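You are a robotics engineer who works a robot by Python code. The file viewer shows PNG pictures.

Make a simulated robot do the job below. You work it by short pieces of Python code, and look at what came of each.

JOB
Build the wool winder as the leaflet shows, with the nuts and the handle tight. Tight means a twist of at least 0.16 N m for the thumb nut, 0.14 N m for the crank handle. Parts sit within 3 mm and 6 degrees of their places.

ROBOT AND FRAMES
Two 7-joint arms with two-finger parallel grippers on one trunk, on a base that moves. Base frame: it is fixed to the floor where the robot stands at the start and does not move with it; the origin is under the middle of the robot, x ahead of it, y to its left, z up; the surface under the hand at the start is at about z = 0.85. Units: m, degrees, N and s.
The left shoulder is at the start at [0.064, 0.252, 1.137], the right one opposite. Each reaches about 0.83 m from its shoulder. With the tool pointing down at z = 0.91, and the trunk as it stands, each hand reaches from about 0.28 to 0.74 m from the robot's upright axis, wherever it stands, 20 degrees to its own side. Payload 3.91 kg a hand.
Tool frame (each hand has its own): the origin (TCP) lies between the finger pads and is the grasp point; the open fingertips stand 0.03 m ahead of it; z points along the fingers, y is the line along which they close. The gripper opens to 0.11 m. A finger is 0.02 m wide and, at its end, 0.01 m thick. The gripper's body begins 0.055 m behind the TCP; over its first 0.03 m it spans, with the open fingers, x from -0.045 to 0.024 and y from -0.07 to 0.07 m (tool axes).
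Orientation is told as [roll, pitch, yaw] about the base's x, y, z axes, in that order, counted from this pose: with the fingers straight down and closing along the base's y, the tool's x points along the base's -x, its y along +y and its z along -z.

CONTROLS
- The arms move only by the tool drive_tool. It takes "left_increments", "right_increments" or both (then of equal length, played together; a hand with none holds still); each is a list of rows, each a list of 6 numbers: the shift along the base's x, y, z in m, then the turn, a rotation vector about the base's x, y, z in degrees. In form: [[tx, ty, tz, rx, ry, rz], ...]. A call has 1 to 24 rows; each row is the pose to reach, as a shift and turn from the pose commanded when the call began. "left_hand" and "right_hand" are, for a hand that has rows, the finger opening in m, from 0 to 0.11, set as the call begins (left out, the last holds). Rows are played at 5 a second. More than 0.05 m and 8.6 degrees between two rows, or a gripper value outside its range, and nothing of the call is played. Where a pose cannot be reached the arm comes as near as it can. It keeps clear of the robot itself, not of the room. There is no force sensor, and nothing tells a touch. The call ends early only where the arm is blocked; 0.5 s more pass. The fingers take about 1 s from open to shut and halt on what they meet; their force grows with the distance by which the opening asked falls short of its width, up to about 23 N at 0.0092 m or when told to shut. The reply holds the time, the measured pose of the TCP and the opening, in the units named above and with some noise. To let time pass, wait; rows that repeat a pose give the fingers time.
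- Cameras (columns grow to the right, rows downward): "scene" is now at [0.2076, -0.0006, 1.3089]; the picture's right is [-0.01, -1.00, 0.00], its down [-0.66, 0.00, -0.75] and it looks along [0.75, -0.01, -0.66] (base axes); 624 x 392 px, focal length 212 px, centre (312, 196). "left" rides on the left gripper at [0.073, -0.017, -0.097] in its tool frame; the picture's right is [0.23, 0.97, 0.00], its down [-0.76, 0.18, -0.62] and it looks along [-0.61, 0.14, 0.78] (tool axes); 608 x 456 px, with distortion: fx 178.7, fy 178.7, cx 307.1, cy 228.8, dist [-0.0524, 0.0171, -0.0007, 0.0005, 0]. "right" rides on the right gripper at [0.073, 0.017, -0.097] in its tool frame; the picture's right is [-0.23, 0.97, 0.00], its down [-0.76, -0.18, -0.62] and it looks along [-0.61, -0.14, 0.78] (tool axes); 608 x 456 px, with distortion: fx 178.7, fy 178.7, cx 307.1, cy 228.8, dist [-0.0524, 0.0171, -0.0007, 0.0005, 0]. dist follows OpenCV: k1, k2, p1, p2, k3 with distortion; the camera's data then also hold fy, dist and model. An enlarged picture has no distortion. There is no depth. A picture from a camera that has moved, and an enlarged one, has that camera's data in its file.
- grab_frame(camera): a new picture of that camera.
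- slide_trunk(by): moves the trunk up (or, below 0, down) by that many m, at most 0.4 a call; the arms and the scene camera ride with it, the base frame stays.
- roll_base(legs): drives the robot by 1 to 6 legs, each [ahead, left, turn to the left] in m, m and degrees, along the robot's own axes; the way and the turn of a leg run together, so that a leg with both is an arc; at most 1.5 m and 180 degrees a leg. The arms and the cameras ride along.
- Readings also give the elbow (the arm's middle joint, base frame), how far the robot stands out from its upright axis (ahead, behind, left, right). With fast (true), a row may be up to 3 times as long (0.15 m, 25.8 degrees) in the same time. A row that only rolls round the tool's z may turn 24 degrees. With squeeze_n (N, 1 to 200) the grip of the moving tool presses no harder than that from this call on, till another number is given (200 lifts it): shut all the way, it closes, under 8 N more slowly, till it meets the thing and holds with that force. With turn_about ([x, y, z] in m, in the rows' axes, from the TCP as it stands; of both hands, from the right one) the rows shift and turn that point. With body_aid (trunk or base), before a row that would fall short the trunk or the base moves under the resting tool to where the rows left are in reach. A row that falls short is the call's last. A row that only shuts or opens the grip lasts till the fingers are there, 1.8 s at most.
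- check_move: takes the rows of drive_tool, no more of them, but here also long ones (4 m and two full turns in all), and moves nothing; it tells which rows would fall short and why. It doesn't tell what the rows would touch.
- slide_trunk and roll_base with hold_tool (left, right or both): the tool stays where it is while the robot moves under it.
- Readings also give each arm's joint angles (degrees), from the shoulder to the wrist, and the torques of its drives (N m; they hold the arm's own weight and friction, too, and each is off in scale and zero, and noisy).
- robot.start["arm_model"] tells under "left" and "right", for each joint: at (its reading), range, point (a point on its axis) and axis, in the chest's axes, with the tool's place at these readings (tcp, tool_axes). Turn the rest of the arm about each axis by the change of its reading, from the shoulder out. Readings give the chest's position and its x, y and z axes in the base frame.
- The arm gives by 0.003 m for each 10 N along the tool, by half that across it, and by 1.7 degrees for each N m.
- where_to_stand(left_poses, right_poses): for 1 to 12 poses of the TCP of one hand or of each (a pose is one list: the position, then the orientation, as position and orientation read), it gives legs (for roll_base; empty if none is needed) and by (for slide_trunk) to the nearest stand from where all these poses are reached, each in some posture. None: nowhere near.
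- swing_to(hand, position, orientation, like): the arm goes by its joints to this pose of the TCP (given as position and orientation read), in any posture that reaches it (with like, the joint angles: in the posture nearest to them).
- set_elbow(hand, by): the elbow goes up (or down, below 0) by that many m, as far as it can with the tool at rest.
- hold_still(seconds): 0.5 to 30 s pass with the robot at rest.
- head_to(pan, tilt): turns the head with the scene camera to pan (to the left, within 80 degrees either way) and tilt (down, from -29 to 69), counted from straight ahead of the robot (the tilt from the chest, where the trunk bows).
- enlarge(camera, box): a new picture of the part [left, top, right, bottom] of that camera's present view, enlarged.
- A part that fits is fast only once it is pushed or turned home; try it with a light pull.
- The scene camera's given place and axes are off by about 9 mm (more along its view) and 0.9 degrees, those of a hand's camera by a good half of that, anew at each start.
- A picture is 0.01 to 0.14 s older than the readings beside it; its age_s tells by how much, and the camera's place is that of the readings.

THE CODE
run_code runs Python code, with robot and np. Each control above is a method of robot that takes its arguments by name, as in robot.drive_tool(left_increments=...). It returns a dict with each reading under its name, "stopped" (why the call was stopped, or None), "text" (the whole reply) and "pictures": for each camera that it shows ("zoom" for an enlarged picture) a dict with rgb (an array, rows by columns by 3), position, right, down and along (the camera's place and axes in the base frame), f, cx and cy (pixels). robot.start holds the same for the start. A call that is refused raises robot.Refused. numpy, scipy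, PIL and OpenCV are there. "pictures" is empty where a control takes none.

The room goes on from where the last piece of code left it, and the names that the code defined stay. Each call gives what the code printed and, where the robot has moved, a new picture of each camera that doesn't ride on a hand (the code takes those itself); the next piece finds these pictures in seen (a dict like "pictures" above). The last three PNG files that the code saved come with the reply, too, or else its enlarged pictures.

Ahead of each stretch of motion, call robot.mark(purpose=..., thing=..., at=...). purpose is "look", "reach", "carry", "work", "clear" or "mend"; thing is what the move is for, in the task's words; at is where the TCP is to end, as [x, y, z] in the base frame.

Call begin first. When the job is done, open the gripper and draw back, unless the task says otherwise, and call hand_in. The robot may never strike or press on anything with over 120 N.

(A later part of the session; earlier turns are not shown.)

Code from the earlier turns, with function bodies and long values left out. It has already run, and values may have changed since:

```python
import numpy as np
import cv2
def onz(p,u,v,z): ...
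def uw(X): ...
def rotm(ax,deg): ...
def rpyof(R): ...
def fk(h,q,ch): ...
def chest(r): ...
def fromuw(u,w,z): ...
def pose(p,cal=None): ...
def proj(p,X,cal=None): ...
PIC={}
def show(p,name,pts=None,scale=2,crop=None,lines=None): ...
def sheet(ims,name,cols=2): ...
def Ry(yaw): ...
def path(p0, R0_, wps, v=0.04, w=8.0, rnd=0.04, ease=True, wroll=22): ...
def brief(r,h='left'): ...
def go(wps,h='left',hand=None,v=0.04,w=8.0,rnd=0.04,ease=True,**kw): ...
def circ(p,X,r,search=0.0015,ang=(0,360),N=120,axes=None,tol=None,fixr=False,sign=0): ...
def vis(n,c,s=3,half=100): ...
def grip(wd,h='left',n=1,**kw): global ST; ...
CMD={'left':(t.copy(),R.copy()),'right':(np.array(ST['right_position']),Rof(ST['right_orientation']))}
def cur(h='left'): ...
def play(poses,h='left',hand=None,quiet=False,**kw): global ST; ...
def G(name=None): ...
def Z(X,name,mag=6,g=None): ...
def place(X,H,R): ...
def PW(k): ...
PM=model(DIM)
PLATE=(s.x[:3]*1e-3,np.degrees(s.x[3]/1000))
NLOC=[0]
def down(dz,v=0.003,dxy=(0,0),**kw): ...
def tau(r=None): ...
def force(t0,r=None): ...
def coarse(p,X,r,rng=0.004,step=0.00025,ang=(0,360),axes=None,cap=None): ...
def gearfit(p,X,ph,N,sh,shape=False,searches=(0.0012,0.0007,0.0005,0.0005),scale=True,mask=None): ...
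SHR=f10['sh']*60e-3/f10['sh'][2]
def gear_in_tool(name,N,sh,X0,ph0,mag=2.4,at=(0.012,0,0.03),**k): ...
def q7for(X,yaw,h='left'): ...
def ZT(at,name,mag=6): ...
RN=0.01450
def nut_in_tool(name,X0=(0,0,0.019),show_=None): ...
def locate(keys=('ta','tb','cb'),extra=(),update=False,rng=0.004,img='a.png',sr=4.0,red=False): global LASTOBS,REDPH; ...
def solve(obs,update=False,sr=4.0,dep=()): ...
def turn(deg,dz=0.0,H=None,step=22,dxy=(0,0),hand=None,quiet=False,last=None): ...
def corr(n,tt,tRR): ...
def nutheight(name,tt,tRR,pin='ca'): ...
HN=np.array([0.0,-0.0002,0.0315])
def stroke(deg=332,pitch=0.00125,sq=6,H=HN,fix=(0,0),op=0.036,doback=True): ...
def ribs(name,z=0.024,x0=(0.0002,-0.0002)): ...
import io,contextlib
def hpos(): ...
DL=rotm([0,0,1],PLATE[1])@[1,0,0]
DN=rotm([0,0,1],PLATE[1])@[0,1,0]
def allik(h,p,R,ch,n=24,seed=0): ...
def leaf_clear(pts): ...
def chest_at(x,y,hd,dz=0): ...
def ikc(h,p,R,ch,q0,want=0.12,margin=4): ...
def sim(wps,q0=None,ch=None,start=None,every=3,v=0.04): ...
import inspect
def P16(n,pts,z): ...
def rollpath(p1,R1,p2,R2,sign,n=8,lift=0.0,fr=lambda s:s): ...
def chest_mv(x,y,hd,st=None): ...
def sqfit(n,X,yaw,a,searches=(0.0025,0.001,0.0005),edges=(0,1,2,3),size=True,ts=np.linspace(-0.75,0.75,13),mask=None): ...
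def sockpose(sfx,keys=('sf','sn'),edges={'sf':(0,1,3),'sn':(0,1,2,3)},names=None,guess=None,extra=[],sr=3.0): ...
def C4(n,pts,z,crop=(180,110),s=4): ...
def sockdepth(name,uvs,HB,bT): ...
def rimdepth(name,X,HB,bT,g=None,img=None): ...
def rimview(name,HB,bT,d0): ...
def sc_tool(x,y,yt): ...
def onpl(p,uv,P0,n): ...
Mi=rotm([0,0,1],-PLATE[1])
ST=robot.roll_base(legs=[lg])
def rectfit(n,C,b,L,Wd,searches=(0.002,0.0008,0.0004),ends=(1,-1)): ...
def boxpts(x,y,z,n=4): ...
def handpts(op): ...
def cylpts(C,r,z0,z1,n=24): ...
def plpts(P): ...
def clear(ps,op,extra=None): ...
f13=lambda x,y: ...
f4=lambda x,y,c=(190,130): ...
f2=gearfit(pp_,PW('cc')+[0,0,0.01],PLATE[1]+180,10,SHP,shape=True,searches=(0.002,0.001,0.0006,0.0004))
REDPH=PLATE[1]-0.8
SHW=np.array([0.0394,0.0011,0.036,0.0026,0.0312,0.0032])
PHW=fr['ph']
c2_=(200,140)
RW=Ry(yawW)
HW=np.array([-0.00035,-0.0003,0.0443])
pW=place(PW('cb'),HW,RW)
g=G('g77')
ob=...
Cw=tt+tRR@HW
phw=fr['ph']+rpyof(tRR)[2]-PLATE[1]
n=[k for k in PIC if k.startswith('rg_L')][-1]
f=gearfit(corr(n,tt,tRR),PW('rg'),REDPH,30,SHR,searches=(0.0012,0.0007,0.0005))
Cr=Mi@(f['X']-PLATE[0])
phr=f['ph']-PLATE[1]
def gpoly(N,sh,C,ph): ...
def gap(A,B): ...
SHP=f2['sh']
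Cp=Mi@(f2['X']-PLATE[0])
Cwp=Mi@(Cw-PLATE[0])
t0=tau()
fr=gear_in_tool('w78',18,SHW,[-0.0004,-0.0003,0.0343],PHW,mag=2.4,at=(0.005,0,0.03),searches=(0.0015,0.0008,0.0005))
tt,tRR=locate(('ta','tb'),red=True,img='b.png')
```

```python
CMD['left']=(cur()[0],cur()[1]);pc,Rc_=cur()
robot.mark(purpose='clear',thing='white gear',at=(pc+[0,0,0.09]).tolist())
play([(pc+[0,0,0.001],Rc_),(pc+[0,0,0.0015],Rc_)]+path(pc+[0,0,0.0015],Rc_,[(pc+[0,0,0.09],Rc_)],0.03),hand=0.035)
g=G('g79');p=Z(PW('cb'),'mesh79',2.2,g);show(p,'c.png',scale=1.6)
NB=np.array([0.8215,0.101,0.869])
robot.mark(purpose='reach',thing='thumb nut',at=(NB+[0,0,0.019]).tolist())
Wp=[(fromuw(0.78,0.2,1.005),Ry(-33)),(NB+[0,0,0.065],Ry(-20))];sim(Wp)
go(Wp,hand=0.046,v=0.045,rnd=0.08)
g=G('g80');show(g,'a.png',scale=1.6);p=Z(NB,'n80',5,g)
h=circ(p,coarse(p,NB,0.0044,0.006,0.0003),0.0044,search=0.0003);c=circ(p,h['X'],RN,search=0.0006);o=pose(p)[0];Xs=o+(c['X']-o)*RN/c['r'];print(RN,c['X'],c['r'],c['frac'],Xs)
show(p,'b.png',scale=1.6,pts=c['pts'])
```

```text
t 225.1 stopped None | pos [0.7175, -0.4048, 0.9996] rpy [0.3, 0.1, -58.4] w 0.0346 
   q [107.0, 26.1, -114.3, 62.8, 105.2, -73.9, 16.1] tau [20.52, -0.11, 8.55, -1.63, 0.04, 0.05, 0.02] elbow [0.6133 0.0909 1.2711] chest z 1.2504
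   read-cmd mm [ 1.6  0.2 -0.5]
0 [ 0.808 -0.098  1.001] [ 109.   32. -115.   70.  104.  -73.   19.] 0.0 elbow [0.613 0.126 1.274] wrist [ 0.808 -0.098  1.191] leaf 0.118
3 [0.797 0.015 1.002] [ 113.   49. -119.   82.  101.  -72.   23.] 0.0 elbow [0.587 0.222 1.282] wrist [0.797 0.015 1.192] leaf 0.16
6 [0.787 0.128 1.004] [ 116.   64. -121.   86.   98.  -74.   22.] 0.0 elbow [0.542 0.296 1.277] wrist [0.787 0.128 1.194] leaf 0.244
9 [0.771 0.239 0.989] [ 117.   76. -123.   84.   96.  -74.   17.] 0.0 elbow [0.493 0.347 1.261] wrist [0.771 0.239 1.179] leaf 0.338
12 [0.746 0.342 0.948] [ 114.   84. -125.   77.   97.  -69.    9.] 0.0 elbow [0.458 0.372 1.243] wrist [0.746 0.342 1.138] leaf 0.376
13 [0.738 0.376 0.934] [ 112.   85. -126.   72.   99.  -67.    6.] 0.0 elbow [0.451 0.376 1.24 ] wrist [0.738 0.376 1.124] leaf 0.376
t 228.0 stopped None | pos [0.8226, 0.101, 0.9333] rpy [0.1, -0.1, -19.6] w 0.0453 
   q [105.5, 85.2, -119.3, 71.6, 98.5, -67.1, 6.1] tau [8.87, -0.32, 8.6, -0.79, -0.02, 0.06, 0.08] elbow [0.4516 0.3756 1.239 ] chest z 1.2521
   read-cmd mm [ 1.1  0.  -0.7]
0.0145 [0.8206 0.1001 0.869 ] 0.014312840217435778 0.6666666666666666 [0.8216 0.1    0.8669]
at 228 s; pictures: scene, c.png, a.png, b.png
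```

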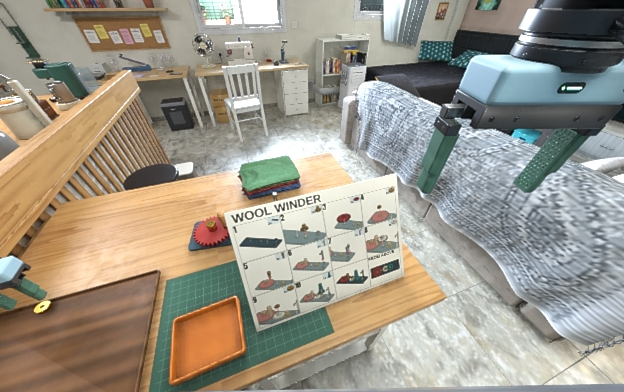

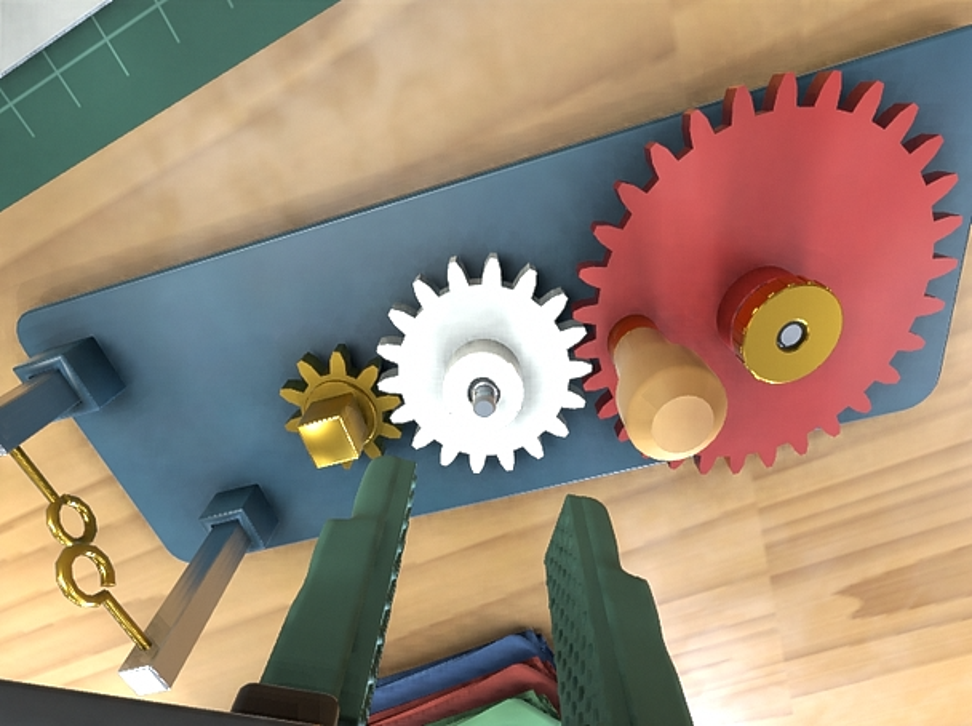

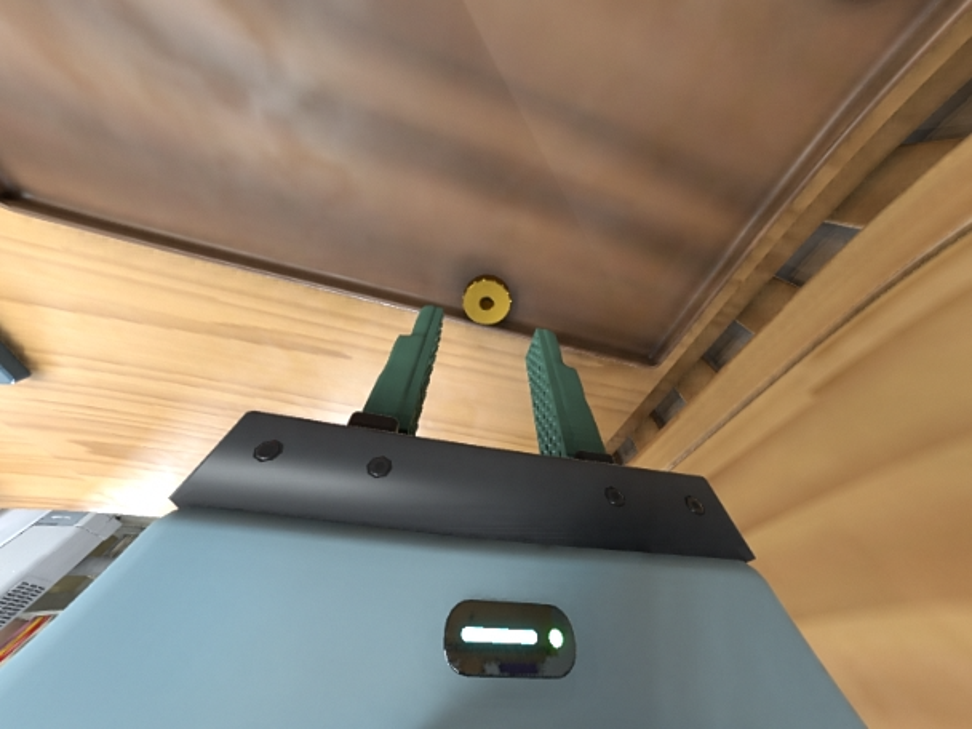

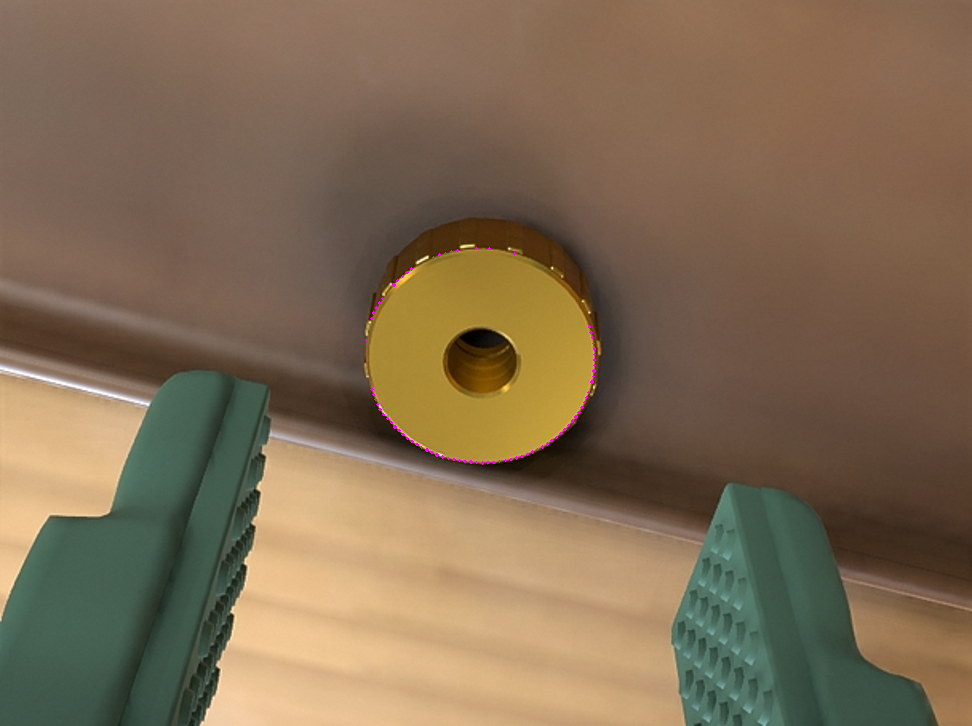

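```python
t0=tau();go([(np.array([0.8212,0.100,0.8878]),Ry(-20))],hand=0.040,v=0.02);force(t0)
a_,b_=nut_in_tool('n81',show_='b.png')
```

```text
t 229.3 stopped None | pos [0.822, 0.0999, 0.8866] rpy [0.1, -0.2, -19.6] w 0.0404 
   q [97.9, 81.1, -121.2, 67.5, 103.8, -58.8, 4.3] tau [8.52, 0.96, 7.75, -1.6, 0.09, 0.15, -0.03] elbow [0.4694 0.3604 1.2303] chest z 1.2521
   read-cmd mm [ 0.8 -0.1 -1.2]
   force of hand on world N [ 0.7  2.6 -1.7] moment [-0.61  0.11 -0.08]
nut: at given z [0.0001 0.0006 0.019 ] r 14.36 inl 0.66 hole [0.0002 0.0006 0.019 ] 4.39 | by size [-0.0006  0.0007  0.0201]
at 229 s; pictures: scene, b.png
```

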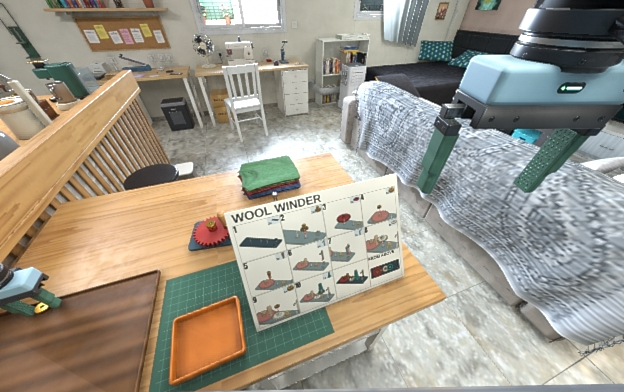

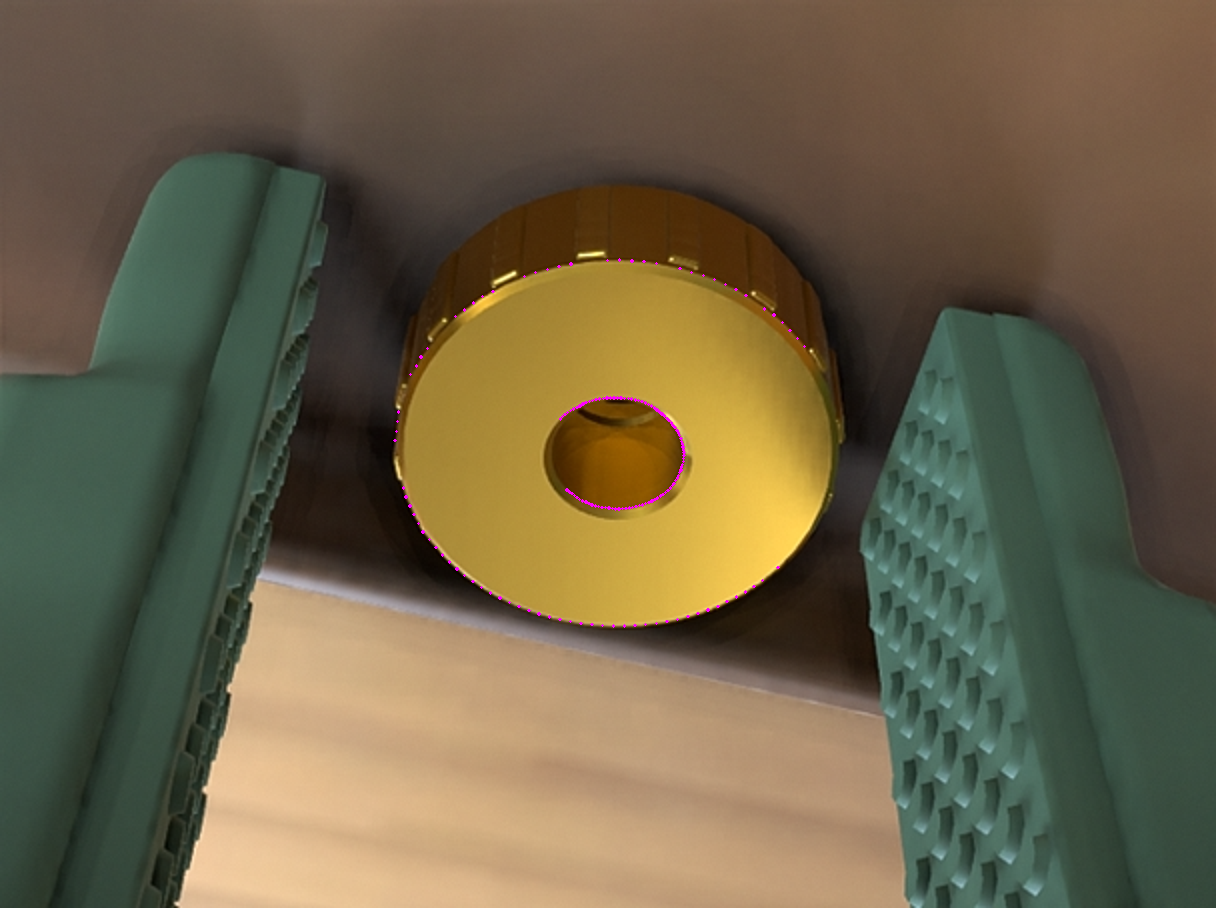

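```python
grip(0.0,squeeze_n=10);force(t0)
a_,b_=nut_in_tool('n82',X0=(0,0,0.020),show_='b.png')
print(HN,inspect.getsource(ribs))
for k in [k for k in PIC if k.startswith('n1')][:6]: print(k)
print(q7for(PW('tb')+[0,0,0.035],94),q7for(PW('tb')+[0,0,0.02],-238))
```

```text
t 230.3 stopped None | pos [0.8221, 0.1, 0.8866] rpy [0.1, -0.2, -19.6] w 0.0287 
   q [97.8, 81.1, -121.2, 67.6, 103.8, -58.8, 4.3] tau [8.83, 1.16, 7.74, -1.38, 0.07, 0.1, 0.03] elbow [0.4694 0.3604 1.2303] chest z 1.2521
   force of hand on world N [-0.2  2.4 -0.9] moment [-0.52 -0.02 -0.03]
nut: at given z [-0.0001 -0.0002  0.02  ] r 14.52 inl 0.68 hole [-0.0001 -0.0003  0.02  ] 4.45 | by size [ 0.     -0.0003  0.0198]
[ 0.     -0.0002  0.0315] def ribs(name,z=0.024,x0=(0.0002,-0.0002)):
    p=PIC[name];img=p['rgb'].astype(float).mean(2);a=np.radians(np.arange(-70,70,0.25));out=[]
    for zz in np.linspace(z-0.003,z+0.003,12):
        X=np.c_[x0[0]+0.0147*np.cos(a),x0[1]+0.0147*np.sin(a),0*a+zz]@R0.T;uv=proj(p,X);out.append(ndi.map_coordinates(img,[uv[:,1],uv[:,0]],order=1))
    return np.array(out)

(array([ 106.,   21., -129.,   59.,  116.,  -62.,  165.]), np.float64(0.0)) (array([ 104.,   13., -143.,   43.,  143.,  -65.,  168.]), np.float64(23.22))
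at 230 s; pictures: scene, b.png
```

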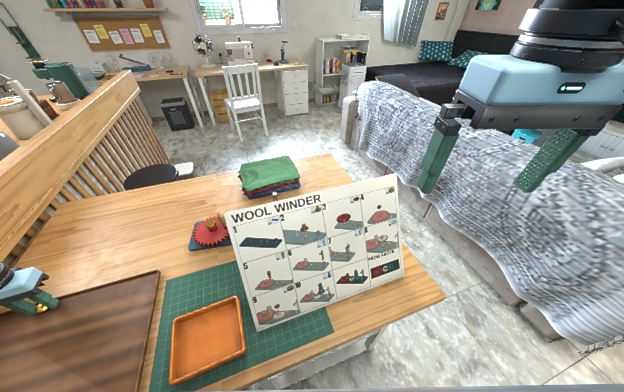

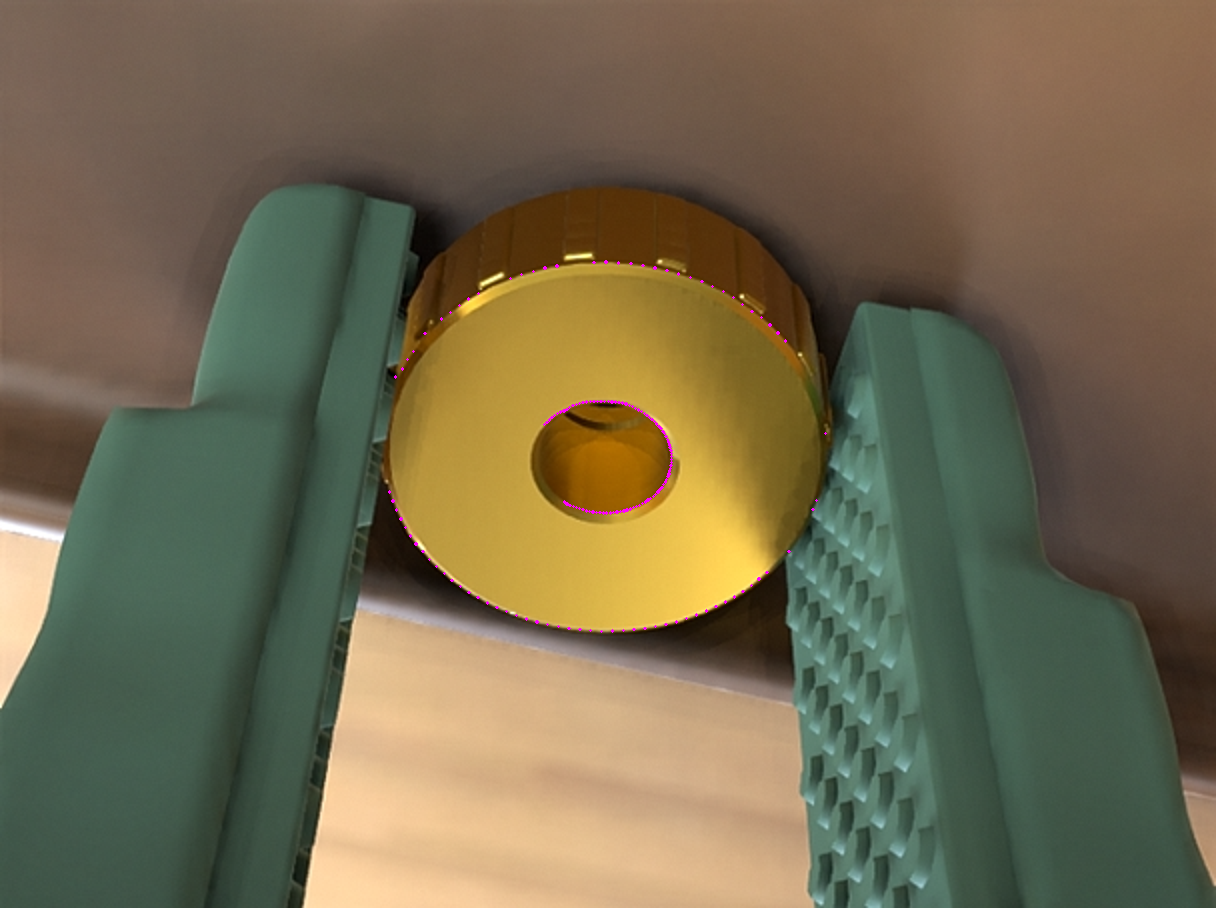

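```python
HN=np.array([0.0,-0.0002,0.0323]);RB=Ry(92);pB=place(PW('tb'),HN,RB)
robot.mark(purpose='carry',thing='thumb nut',at=(pB-[0,0,0.006]).tolist())
pc,Rc_=cur()
Wp=[(pc+[0,0,0.05],Ry(-12)),(fromuw(0.78,0.12,1.01),Ry(45)),(pB+[0,0,0.075]-DL*0.02,RB),(pB+[0,0,0.047],RB)]
print(clear(path(pc,Rc_,Wp,0.008,8,0.025),0.029));sim(Wp)
go(Wp,v=0.04,rnd=0.025);pts=fk('left',ST['left_joint angles'],chest(ST))[2];print(uw(pts[3]),leaf_clear(pts))
g=G('g83');show(g,'b.png',scale=1.6,pts=proj(g,np.array([PW(k) for k in PM])))
a_,b_=nut_in_tool('n83',X0=(0,0,0.020),show_='c.png')
tt,tRR=locate(('tb',),red=True,img='a.png')
```

```text
{'longpost': 102, 'ring': 96, 'handle': 23, 'pinb': 50, 'pinion': 61, 'leaf': 96, 'prop': 147, 'shortpost': 125}
0 [0.738 0.371 0.927] [ 103.   85. -118.   72.   99.  -66.   13.] 0.0 elbow [0.454 0.374 1.237] wrist [0.738 0.371 1.117] leaf 0.377
3 [0.755 0.272 0.967] [ 108.   81. -115.   84.   93.  -73.   54.] 0.0 elbow [0.473 0.361 1.247] wrist [0.755 0.272 1.157] leaf 0.365
6 [0.774 0.161 0.998] [ 111.   70. -114.   88.   94.  -76.   94.] 0.0 elbow [0.52  0.322 1.261] wrist [0.774 0.161 1.188] leaf 0.267
9 [0.791 0.045 1.011] [ 110.   55. -112.   85.   97.  -76.  129.] 0.0 elbow [0.572 0.251 1.272] wrist [0.791 0.045 1.201] leaf 0.178
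12 [ 0.809 -0.073  1.014] [ 107.   37. -111.   72.  101.  -76.  157.] 0.0 elbow [0.609 0.151 1.272] wrist [ 0.809 -0.073  1.204] leaf 0.125
14 [ 0.811 -0.137  0.986] [ 103.   26. -111.   62.  102.  -74.  167.] 0.0 elbow [0.616 0.089 1.253] wrist [ 0.811 -0.137  1.176] leaf 0.1
t 234.2 stopped None | pos [0.7164, -0.4073, 0.9864] rpy [0.1, -0.2, 92.1] w 0.0287 
   q [102.8, 25.8, -109.9, 60.8, 101.5, -74.9, 166.3] tau [21.4, 0.68, 8.51, -1.02, 0.02, 0.2, -0.03] elbow [0.6144 0.0857 1.2524] chest z 1.252
   read-cmd mm [ 0.8 -1.5  0.1]
[0.6156 0.0868 1.2514] 0.09993988017409941
nut: at given z [-0.     -0.0001  0.02  ] r 14.48 inl 0.67 hole [-0.0001 -0.0001  0.02  ] 4.37 | by size [-0.0001 -0.0001  0.0202]
  weak tb 0.67 3.95
gear [ 0.7671 -0.3231  0.8771] phase -121.80 scale 0.9950 n 231 of 450 rms 0.099 scaled [ 0.7672 -0.3223  0.8761] 
seen-cmd mm [-0.5   0.07  1.67] deg [-0.26  0.2   0.14] res [0.06, 0.84]
red phase rel. plate -0.63
at 234 s; pictures: scene, b.png, c.png, a.png
```

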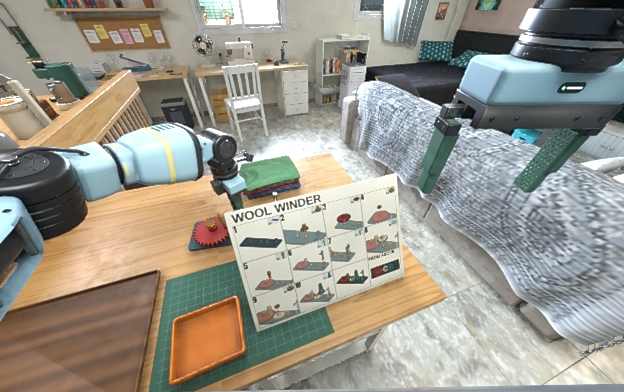

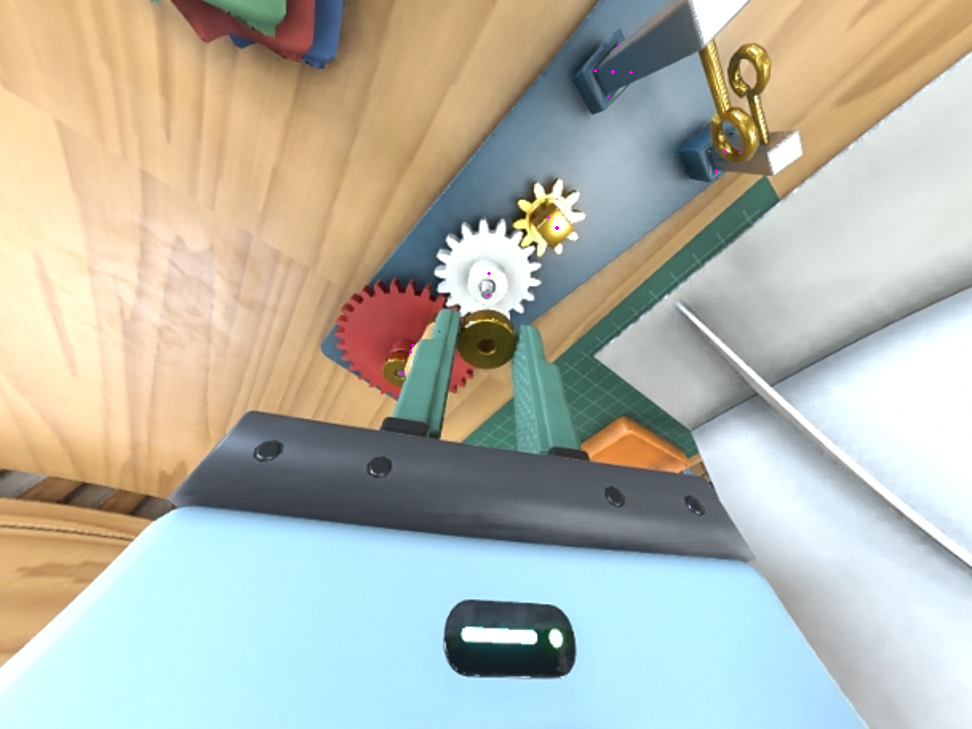

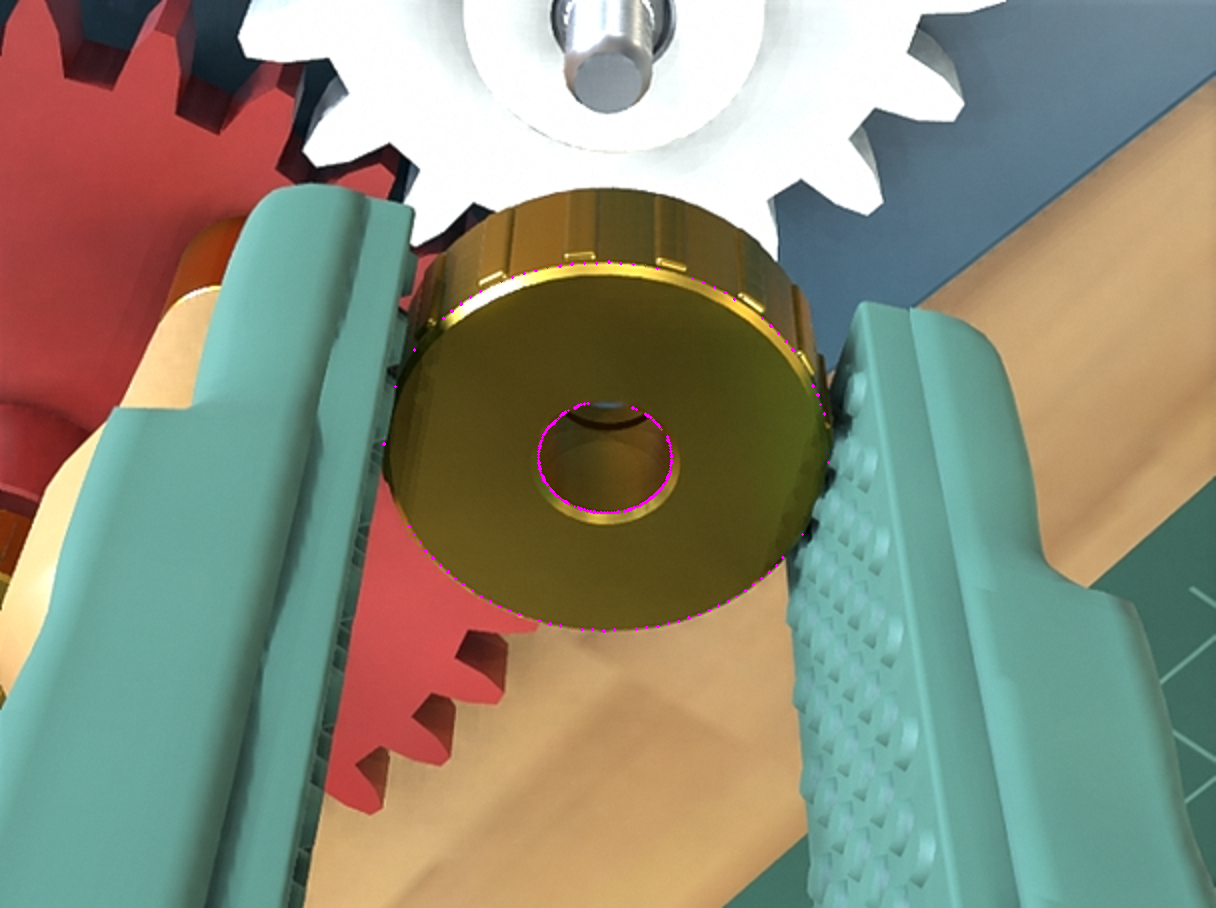

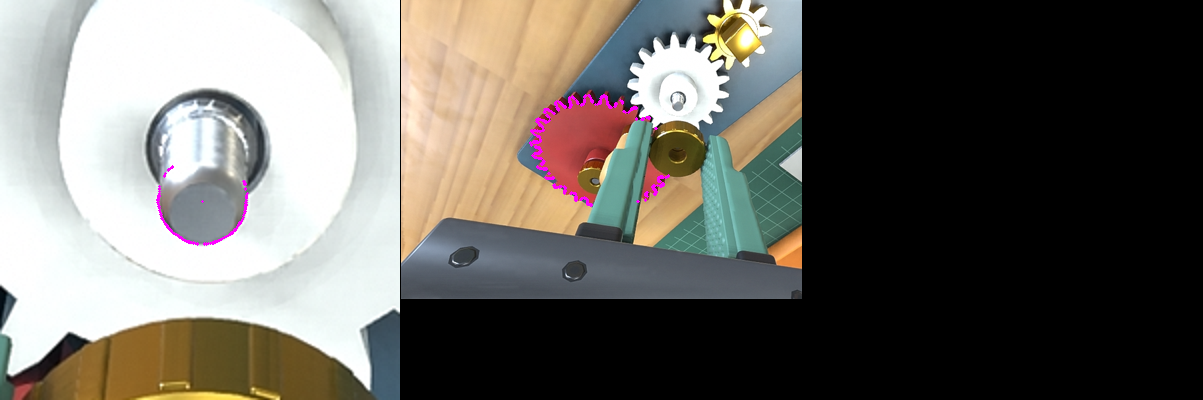

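```python
ntb=LASTOBS[0][0];ptb=PIC[ntb];cc_=proj(ptb,PW('tb'));print(LASTOBS[0],cc_)
u0,v0=LASTOBS[0][2:];c=circ(ptb,onz(ptb,u0-0.5,v0+6.5,PW('tb')[2]),0.003,search=0.00025);print(c['r'],c['frac'],c['uv']);i0=vis(ntb,c,3,70)
PM['wg']=np.array([0.0963,0,0.01]);PM['pg']=np.array([0.153,0,0.01]);WPH=PLATE[1]+10.8;PPH=PLATE[1]+180
def gobs(g,keys=('wg','pg'),se=(0.002,0.001,0.0006,0.0004)):
    NLOC[0]+=1;obs=[];ims=[];F={}
    for k in keys:
        n='%s_G%d'%(k,NLOC[0]);N,sh,ph,mag={'wg':(18,SHW,WPH,3.0),'pg':(10,SHP,PPH,4.0),'rg':(30,SHR,REDPH,2.2)}[k]
        Z(PW(k),n,mag,g)
        with contextlib.redirect_stdout(io.StringIO()): f=gearfit(n,PW(k),ph,N,sh,searches=se)
        F[k]=f;obs.append((n,k,*f['uv']));ims.append(show(n,None,pts=f['pts'],scale=0.9));print(' ',k,'n',f['n'],'phase',round(f['ph']-ph,2),'scale',round(f['s'],4))
    return obs,ims,F
obs,ims,F=gobs(g)
Z(PW('ta'),'ta83',6,g);Z(PW('sf'),'sf83',6,g);Z(PW('sn'),'sn83',6,g)
sheet(ims+[i0,show('ta83',None,scale=3,crop=(220,160,390,300))],'a.png')
tt,tRR=solve([(ntb,'tb',*c['uv'])]+obs,sr=3)
```

```text
('tb_L59', 'tb', np.float64(300.9036394658576), np.float64(227.47183257806216)) [305.1709 231.2255]
0.0037518501518656 0.6 [300.6596 228.9378]
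  wg n 208 phase -0.01 scale 1.0016
  pg n 139 phase -0.1 scale 1.0066
seen-cmd mm [-0.79 -0.59  2.01] deg [-0.1  -0.14 -0.06] res [0.11, 0.19, 0.03]
at 234 s; pictures: a.png
```

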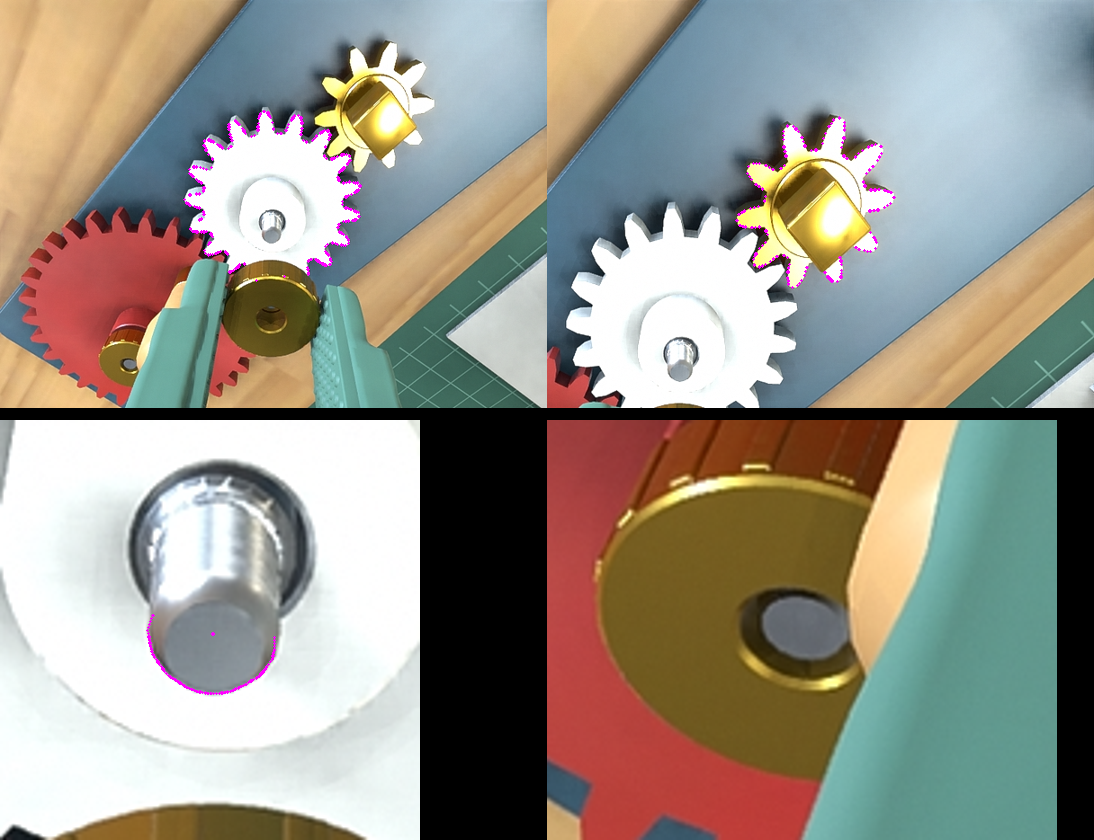

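```python
base_=[(ntb,'tb',301.0,233.3),('ta83','ta',306.0,228.7)]
PM['wg']=np.array([0.0963+0.0003,0,0.01]);PM['pg']=np.array([0.153-0.0002,0.0003,0.01])
tt,tRR=solve(base_*3+obs,sr=3)
for o in obs:
    X=onz(corr(o[0],tt,tRR),*o[2:],PW(o[1])[2]);PM[o[1]]=Mi@(X-PLATE[0]);print(o[1],PM[o[1]]*1000)
S0W=F['wg']['s'];print('height by white scale',F['wg']['Xs'][2]-PW('wg')[2],'by solve',-(tt-cur()[0])[2])
CMD['left']=(tt,tRR);print((tt+tRR@HN-PW('tb'))*1000)
go([(pB+[0,0,0.0025],RB)],v=0.014);t0=tau()
g=G('g84');obs,ims,F=gobs(g);sheet(ims,'a.png');tt,tRR=solve(obs,sr=2);print((tt+tRR@HN-PW('tb'))*1000,'white by scale',F['wg']['Xs'][2]-PW('wg')[2])
```

```text
seen-cmd mm [-0.58 -0.76 -0.02] deg [0.17 0.04 0.02] res [0.04, 0.02, 0.04, 0.02, 0.04, 0.02, 0.05, 0.06]
wg [96.6462  0.0331 10.    ]
pg [152.8007   0.3636  10.    ]
height by white scale 0.00032632867034143587 by solve 2.3727360970116074e-05
[-0.6017 -0.665  46.9763]
t 235.5 stopped None | pos [0.7175, -0.4066, 0.9416] rpy [-0.1, 0.2, 92.0] w 0.0287 
   q [99.3, 24.8, -111.8, 58.9, 100.8, -70.1, 165.6] tau [20.66, 0.15, 8.19, -1.38, -0.01, 0.24, 0.05] elbow [0.6131 0.0793 1.2304] chest z 1.2508
   read-cmd mm [ 1.9 -0.8 -0.2]
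  wg n 170 phase 0.05 scale 0.9979
  pg n 130 phase -0.01 scale 1.0022
seen-cmd mm [0.16 0.35 0.34] deg [-0.01  0.01 -0.04] res [0.03, 0.02]
[0.1588 0.3432 2.8372] white by scale -0.00034221908017906255
at 236 s; pictures: scene, a.png
```

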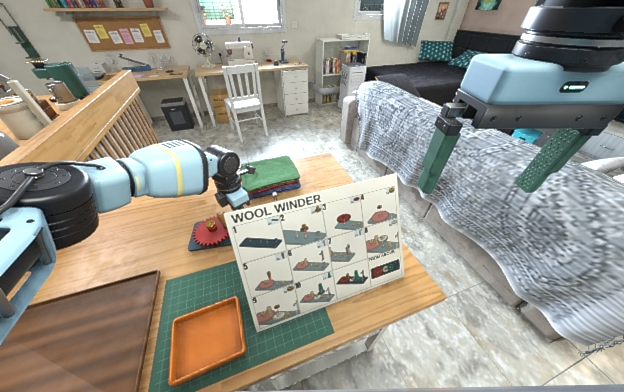

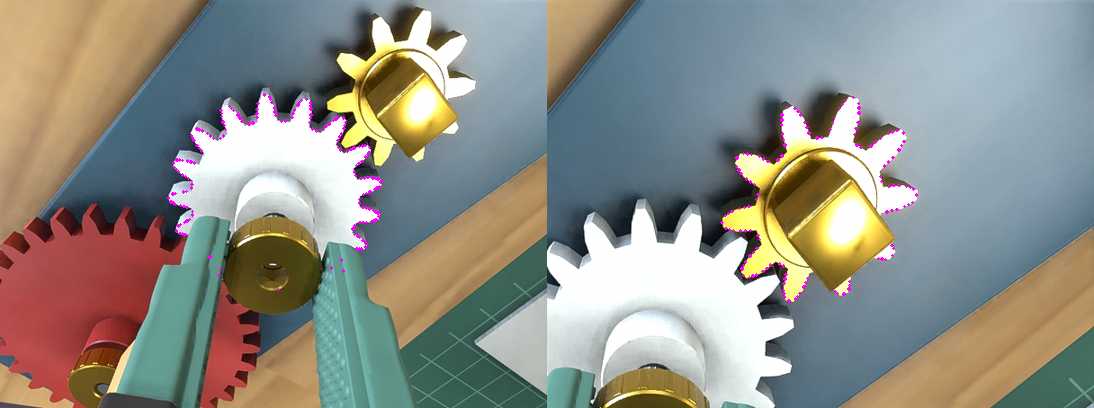

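```python
CMD['left']=(tt,tRR)
go([(pB+[0,0,0.001],RB),(pB-[0,0,0.0066],RB)],v=0.003,ease=False,rnd=0.001);force(t0)
def nutstate(name,show_='b.png',red=False):
    g=G();obs,ims,F=gobs(g);tt,tRR=solve(obs,sr=2);ZT([0,0,0.02],name);h=nutheight(name,tt,tRR,'cb')
    X=tRR.T@(PW('cb')+[0,0,h]-tt);print('nut top in tool',(X*1000).round(2),'tool z above collar',round((tt[2]-PW('cb')[2])*1000,2))
    sheet(ims+[show(name,None,scale=0.9)],show_,3);return h,X,tt,tRR
h,X,tt,tRR=nutstate('n85')
a_,b_=nut_in_tool('n85b',X0=(0,0,0.020))
```

```text
t 236.6 stopped None | pos [0.7174, -0.406, 0.9303] rpy [-0.1, 0.2, 92.1] w 0.0287 
   q [98.2, 24.5, -111.7, 58.2, 100.4, -69.4, 165.4] tau [20.47, 0.04, 7.96, -0.99, 0.12, -0.07, 0.08] elbow [0.6146 0.0804 1.2228] chest z 1.2508
   read-cmd mm [ 1.8 -0.2 -2.4]
   force of hand on world N [-1.5  1.2  0.5] moment [ 0.04 -0.07  0.03]
  wg n 176 phase -0.05 scale 0.9953
  pg n 131 phase -0.04 scale 0.9995
seen-cmd mm [-0.12  0.22  0.78] deg [-0.    0.   -0.02] res [0.01, 0.01]
nut top above collar mm 47.08 (miss 0.02)
nut top in tool [ 0.22 -0.31 19.28] tool z above collar 66.36
nut: at given z [ 0.0001 -0.0003  0.02  ] r 14.49 inl 0.62 hole [ 0.     -0.0002  0.02  ] 4.36 | by size [ 0.     -0.0002  0.0201]
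at 237 s; pictures: scene, b.png
```

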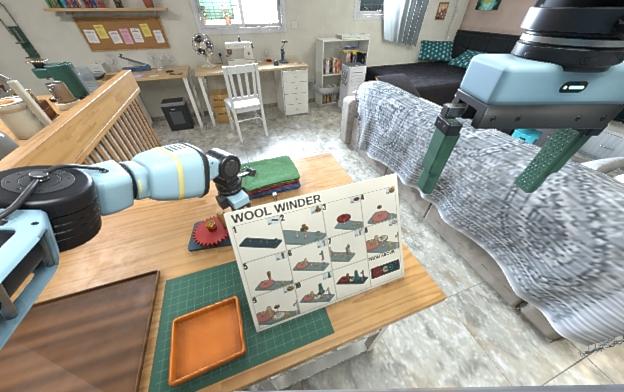

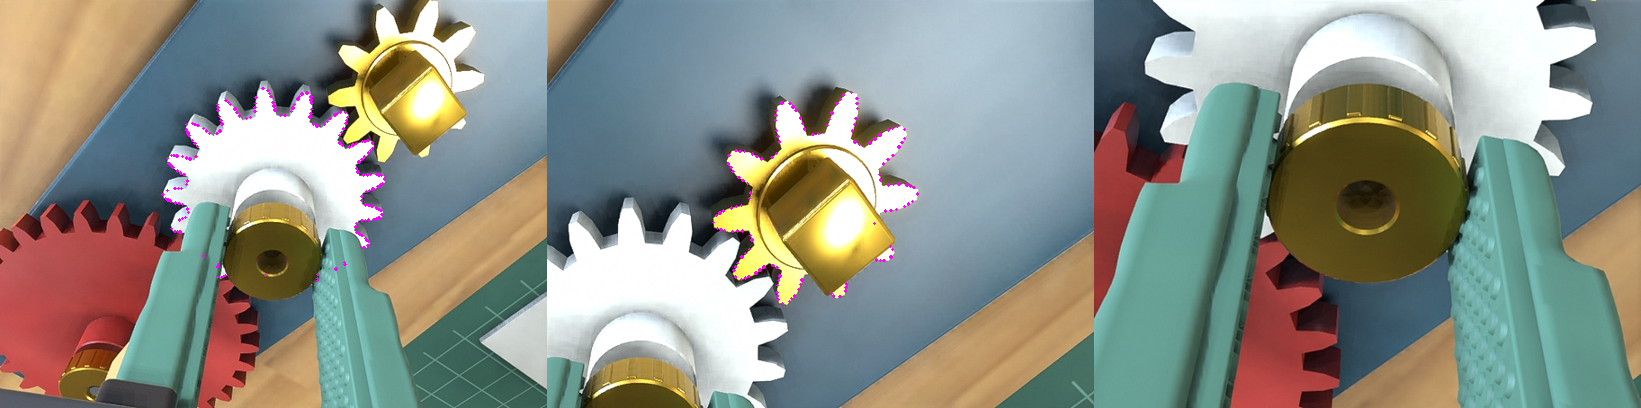

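```python
down(0.002,v=0.002);force(t0);h,X,tt,tRR=nutstate('n86')
```

```text
t 237.1 stopped None | pos [0.7173, -0.406, 0.9303] rpy [-0.2, 0.2, 92.1] w 0.0289 
   q [98.1, 24.5, -111.7, 58.2, 100.3, -69.3, 165.5] tau [17.5, -0.7, 6.99, -0.31, 0.44, 0.0, 0.11] elbow [0.6146 0.0804 1.2228] chest z 1.2509
   read-cmd mm [ 1.7 -0.2 -0.4]
   force of hand on world N [-2.5  0.4 -4.4] moment [0.02 0.02 0.06]
  wg n 169 phase -0.04 scale 0.9875
  pg n 130 phase -0.05 scale 0.9923
seen-cmd mm [0.18 0.31 1.81] deg [-0.01  0.   -0.03] res [0.02, 0.01]
nut top above collar mm 45.80 (miss 0.27)
nut top in tool [ 0.3  -0.01 19.59] tool z above collar 65.39
at 237 s; pictures: scene, b.png
```

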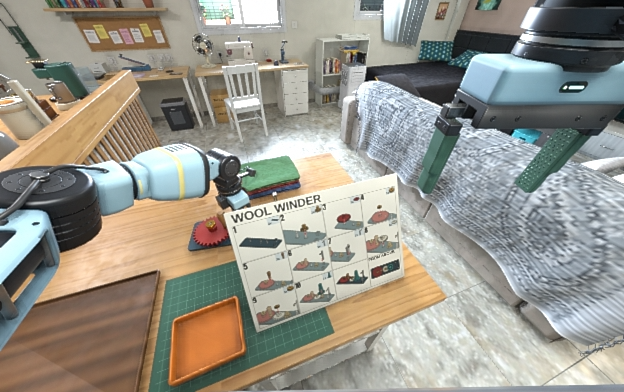

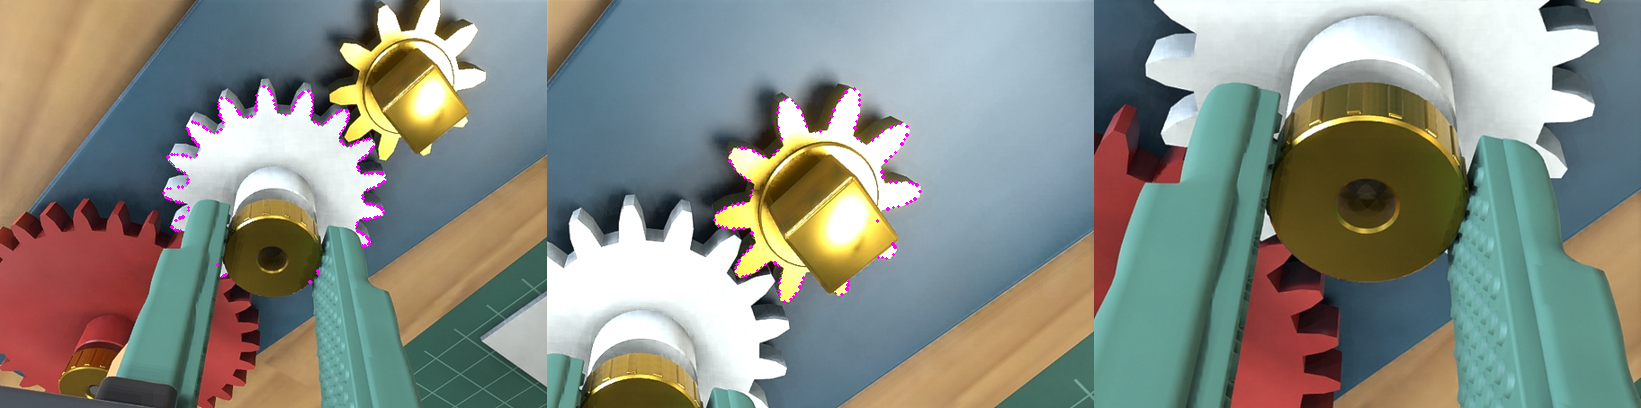

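```python
robot.mark(purpose='work',thing='thumb nut',at=(cur()[0]-[0,0,0.0055]).tolist())
play(turn(-332,0.00125*332/360,HN,step=23.5),quiet=True);brief(ST,'left');force(t0)
h,X,tt,tRR=nutstate('n87');pts=fk('left',ST['left_joint angles'],chest(ST))[2];print(uw(pts[3]),leaf_clear(pts))
```

```text
t 240.7 stopped None | pos [0.7169, -0.4065, 0.9295] rpy [0.1, 0.4, 120.1] w 0.0289 
   q [93.6, 25.5, -102.6, 57.8, 93.0, -73.2, -166.2] tau [17.3, 0.23, 6.96, 0.37, 0.35, 0.15, -0.03] elbow [0.6105 0.0838 1.202 ] chest z 1.2521
   force of hand on world N [-3.6  2.  -4.4] moment [-0.37 -0.24 -0.09]
  wg n 169 phase -0.49 scale 0.9915
  pg n 124 phase -0.56 scale 0.9954
seen-cmd mm [0.01 0.13 1.25] deg [ 0.05 -0.03  0.15] res [0.08, 0.08]
nut top above collar mm 44.42 (miss 0.11)
nut top in tool [ 0.12 -0.11 19.26] tool z above collar 63.68
[0.6119 0.0858 1.2051] 0.07418434005685709
at 241 s; pictures: scene, b.png
```

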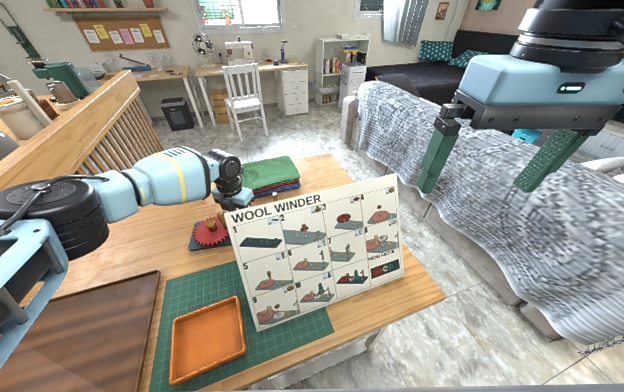

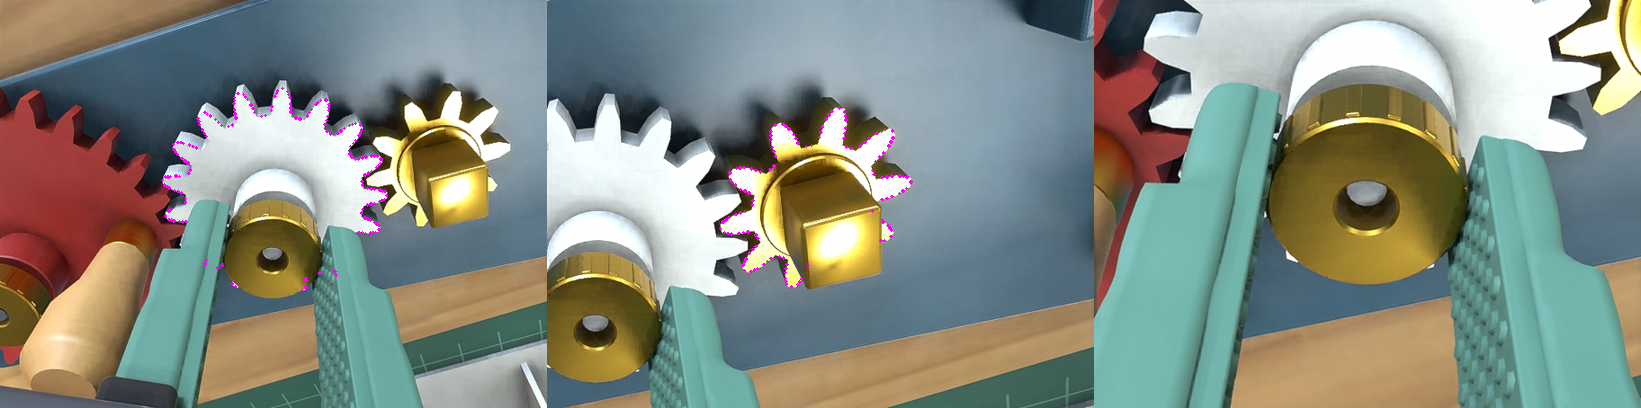

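```python
play([(cur()[0]+[0,0,0.001],cur()[1])]+[(p_+[0,0,0.001],R_) for p_,R_ in turn(332,0,HN,step=23.5)],hand=0.036,quiet=True);brief(ST,'left');t0=tau()
h,X,tt,tRR=nutstate('n88','a.png')
fix=tRR@np.array([X[0],X[1]+0.0002,0]);print('fix',fix*1000)
stroke(fix=tuple(fix[:2]*(np.linalg.norm(fix)>0.0005)),doback=False)
h,X,tt,tRR=nutstate('n89');pts=fk('left',ST['left_joint angles'],chest(ST))[2];print(uw(pts[3]),leaf_clear(pts))
```

```text
t 244.6 stopped None | pos [0.7162, -0.4063, 0.9298] rpy [-0.1, 0.0, 92.4] w 0.0356 
   q [97.9, 24.2, -112.1, 57.8, 100.7, -69.2, 165.6] tau [21.34, 0.55, 7.93, -0.92, -0.03, 0.07, -0.02] elbow [0.6159 0.0783 1.2227] chest z 1.2517
  wg n 169 phase -0.34 scale 1.0007
  pg n 128 phase -0.38 scale 1.0056
seen-cmd mm [-0.56  0.59 -0.25] deg [ 0.03 -0.02  0.12] res [0.07, 0.06]
nut top above collar mm 44.65 (miss 0.27)
nut top in tool [ 0.63 -0.73 18.53] tool z above collar 63.17
fix [ 0.5565 -0.605  -0.0002]
end of stroke: w 0.029 q7 -166.3 tau [20.99, -0.31, 9.17, 0.08, 0.31, 0.63, -0.06]
   force of hand on world N [-1.3 -1.9 -0.3] moment [-0.28 -0.02 -0.04]
  wg n 160 phase -0.13 scale 1.0048
  pg n 124 phase -0.17 scale 1.0102
seen-cmd mm [-0.9   1.43 -0.86] deg [ 0.01 -0.01  0.03] res [0.02, 0.02]
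nut top above collar mm 43.54 (miss 0.18)
nut top in tool [ 0.89 -0.08 17.87] tool z above collar 61.41
[0.614  0.084  1.2065] 0.07468090362021726
at 249 s; pictures: scene, a.png, b.png
```

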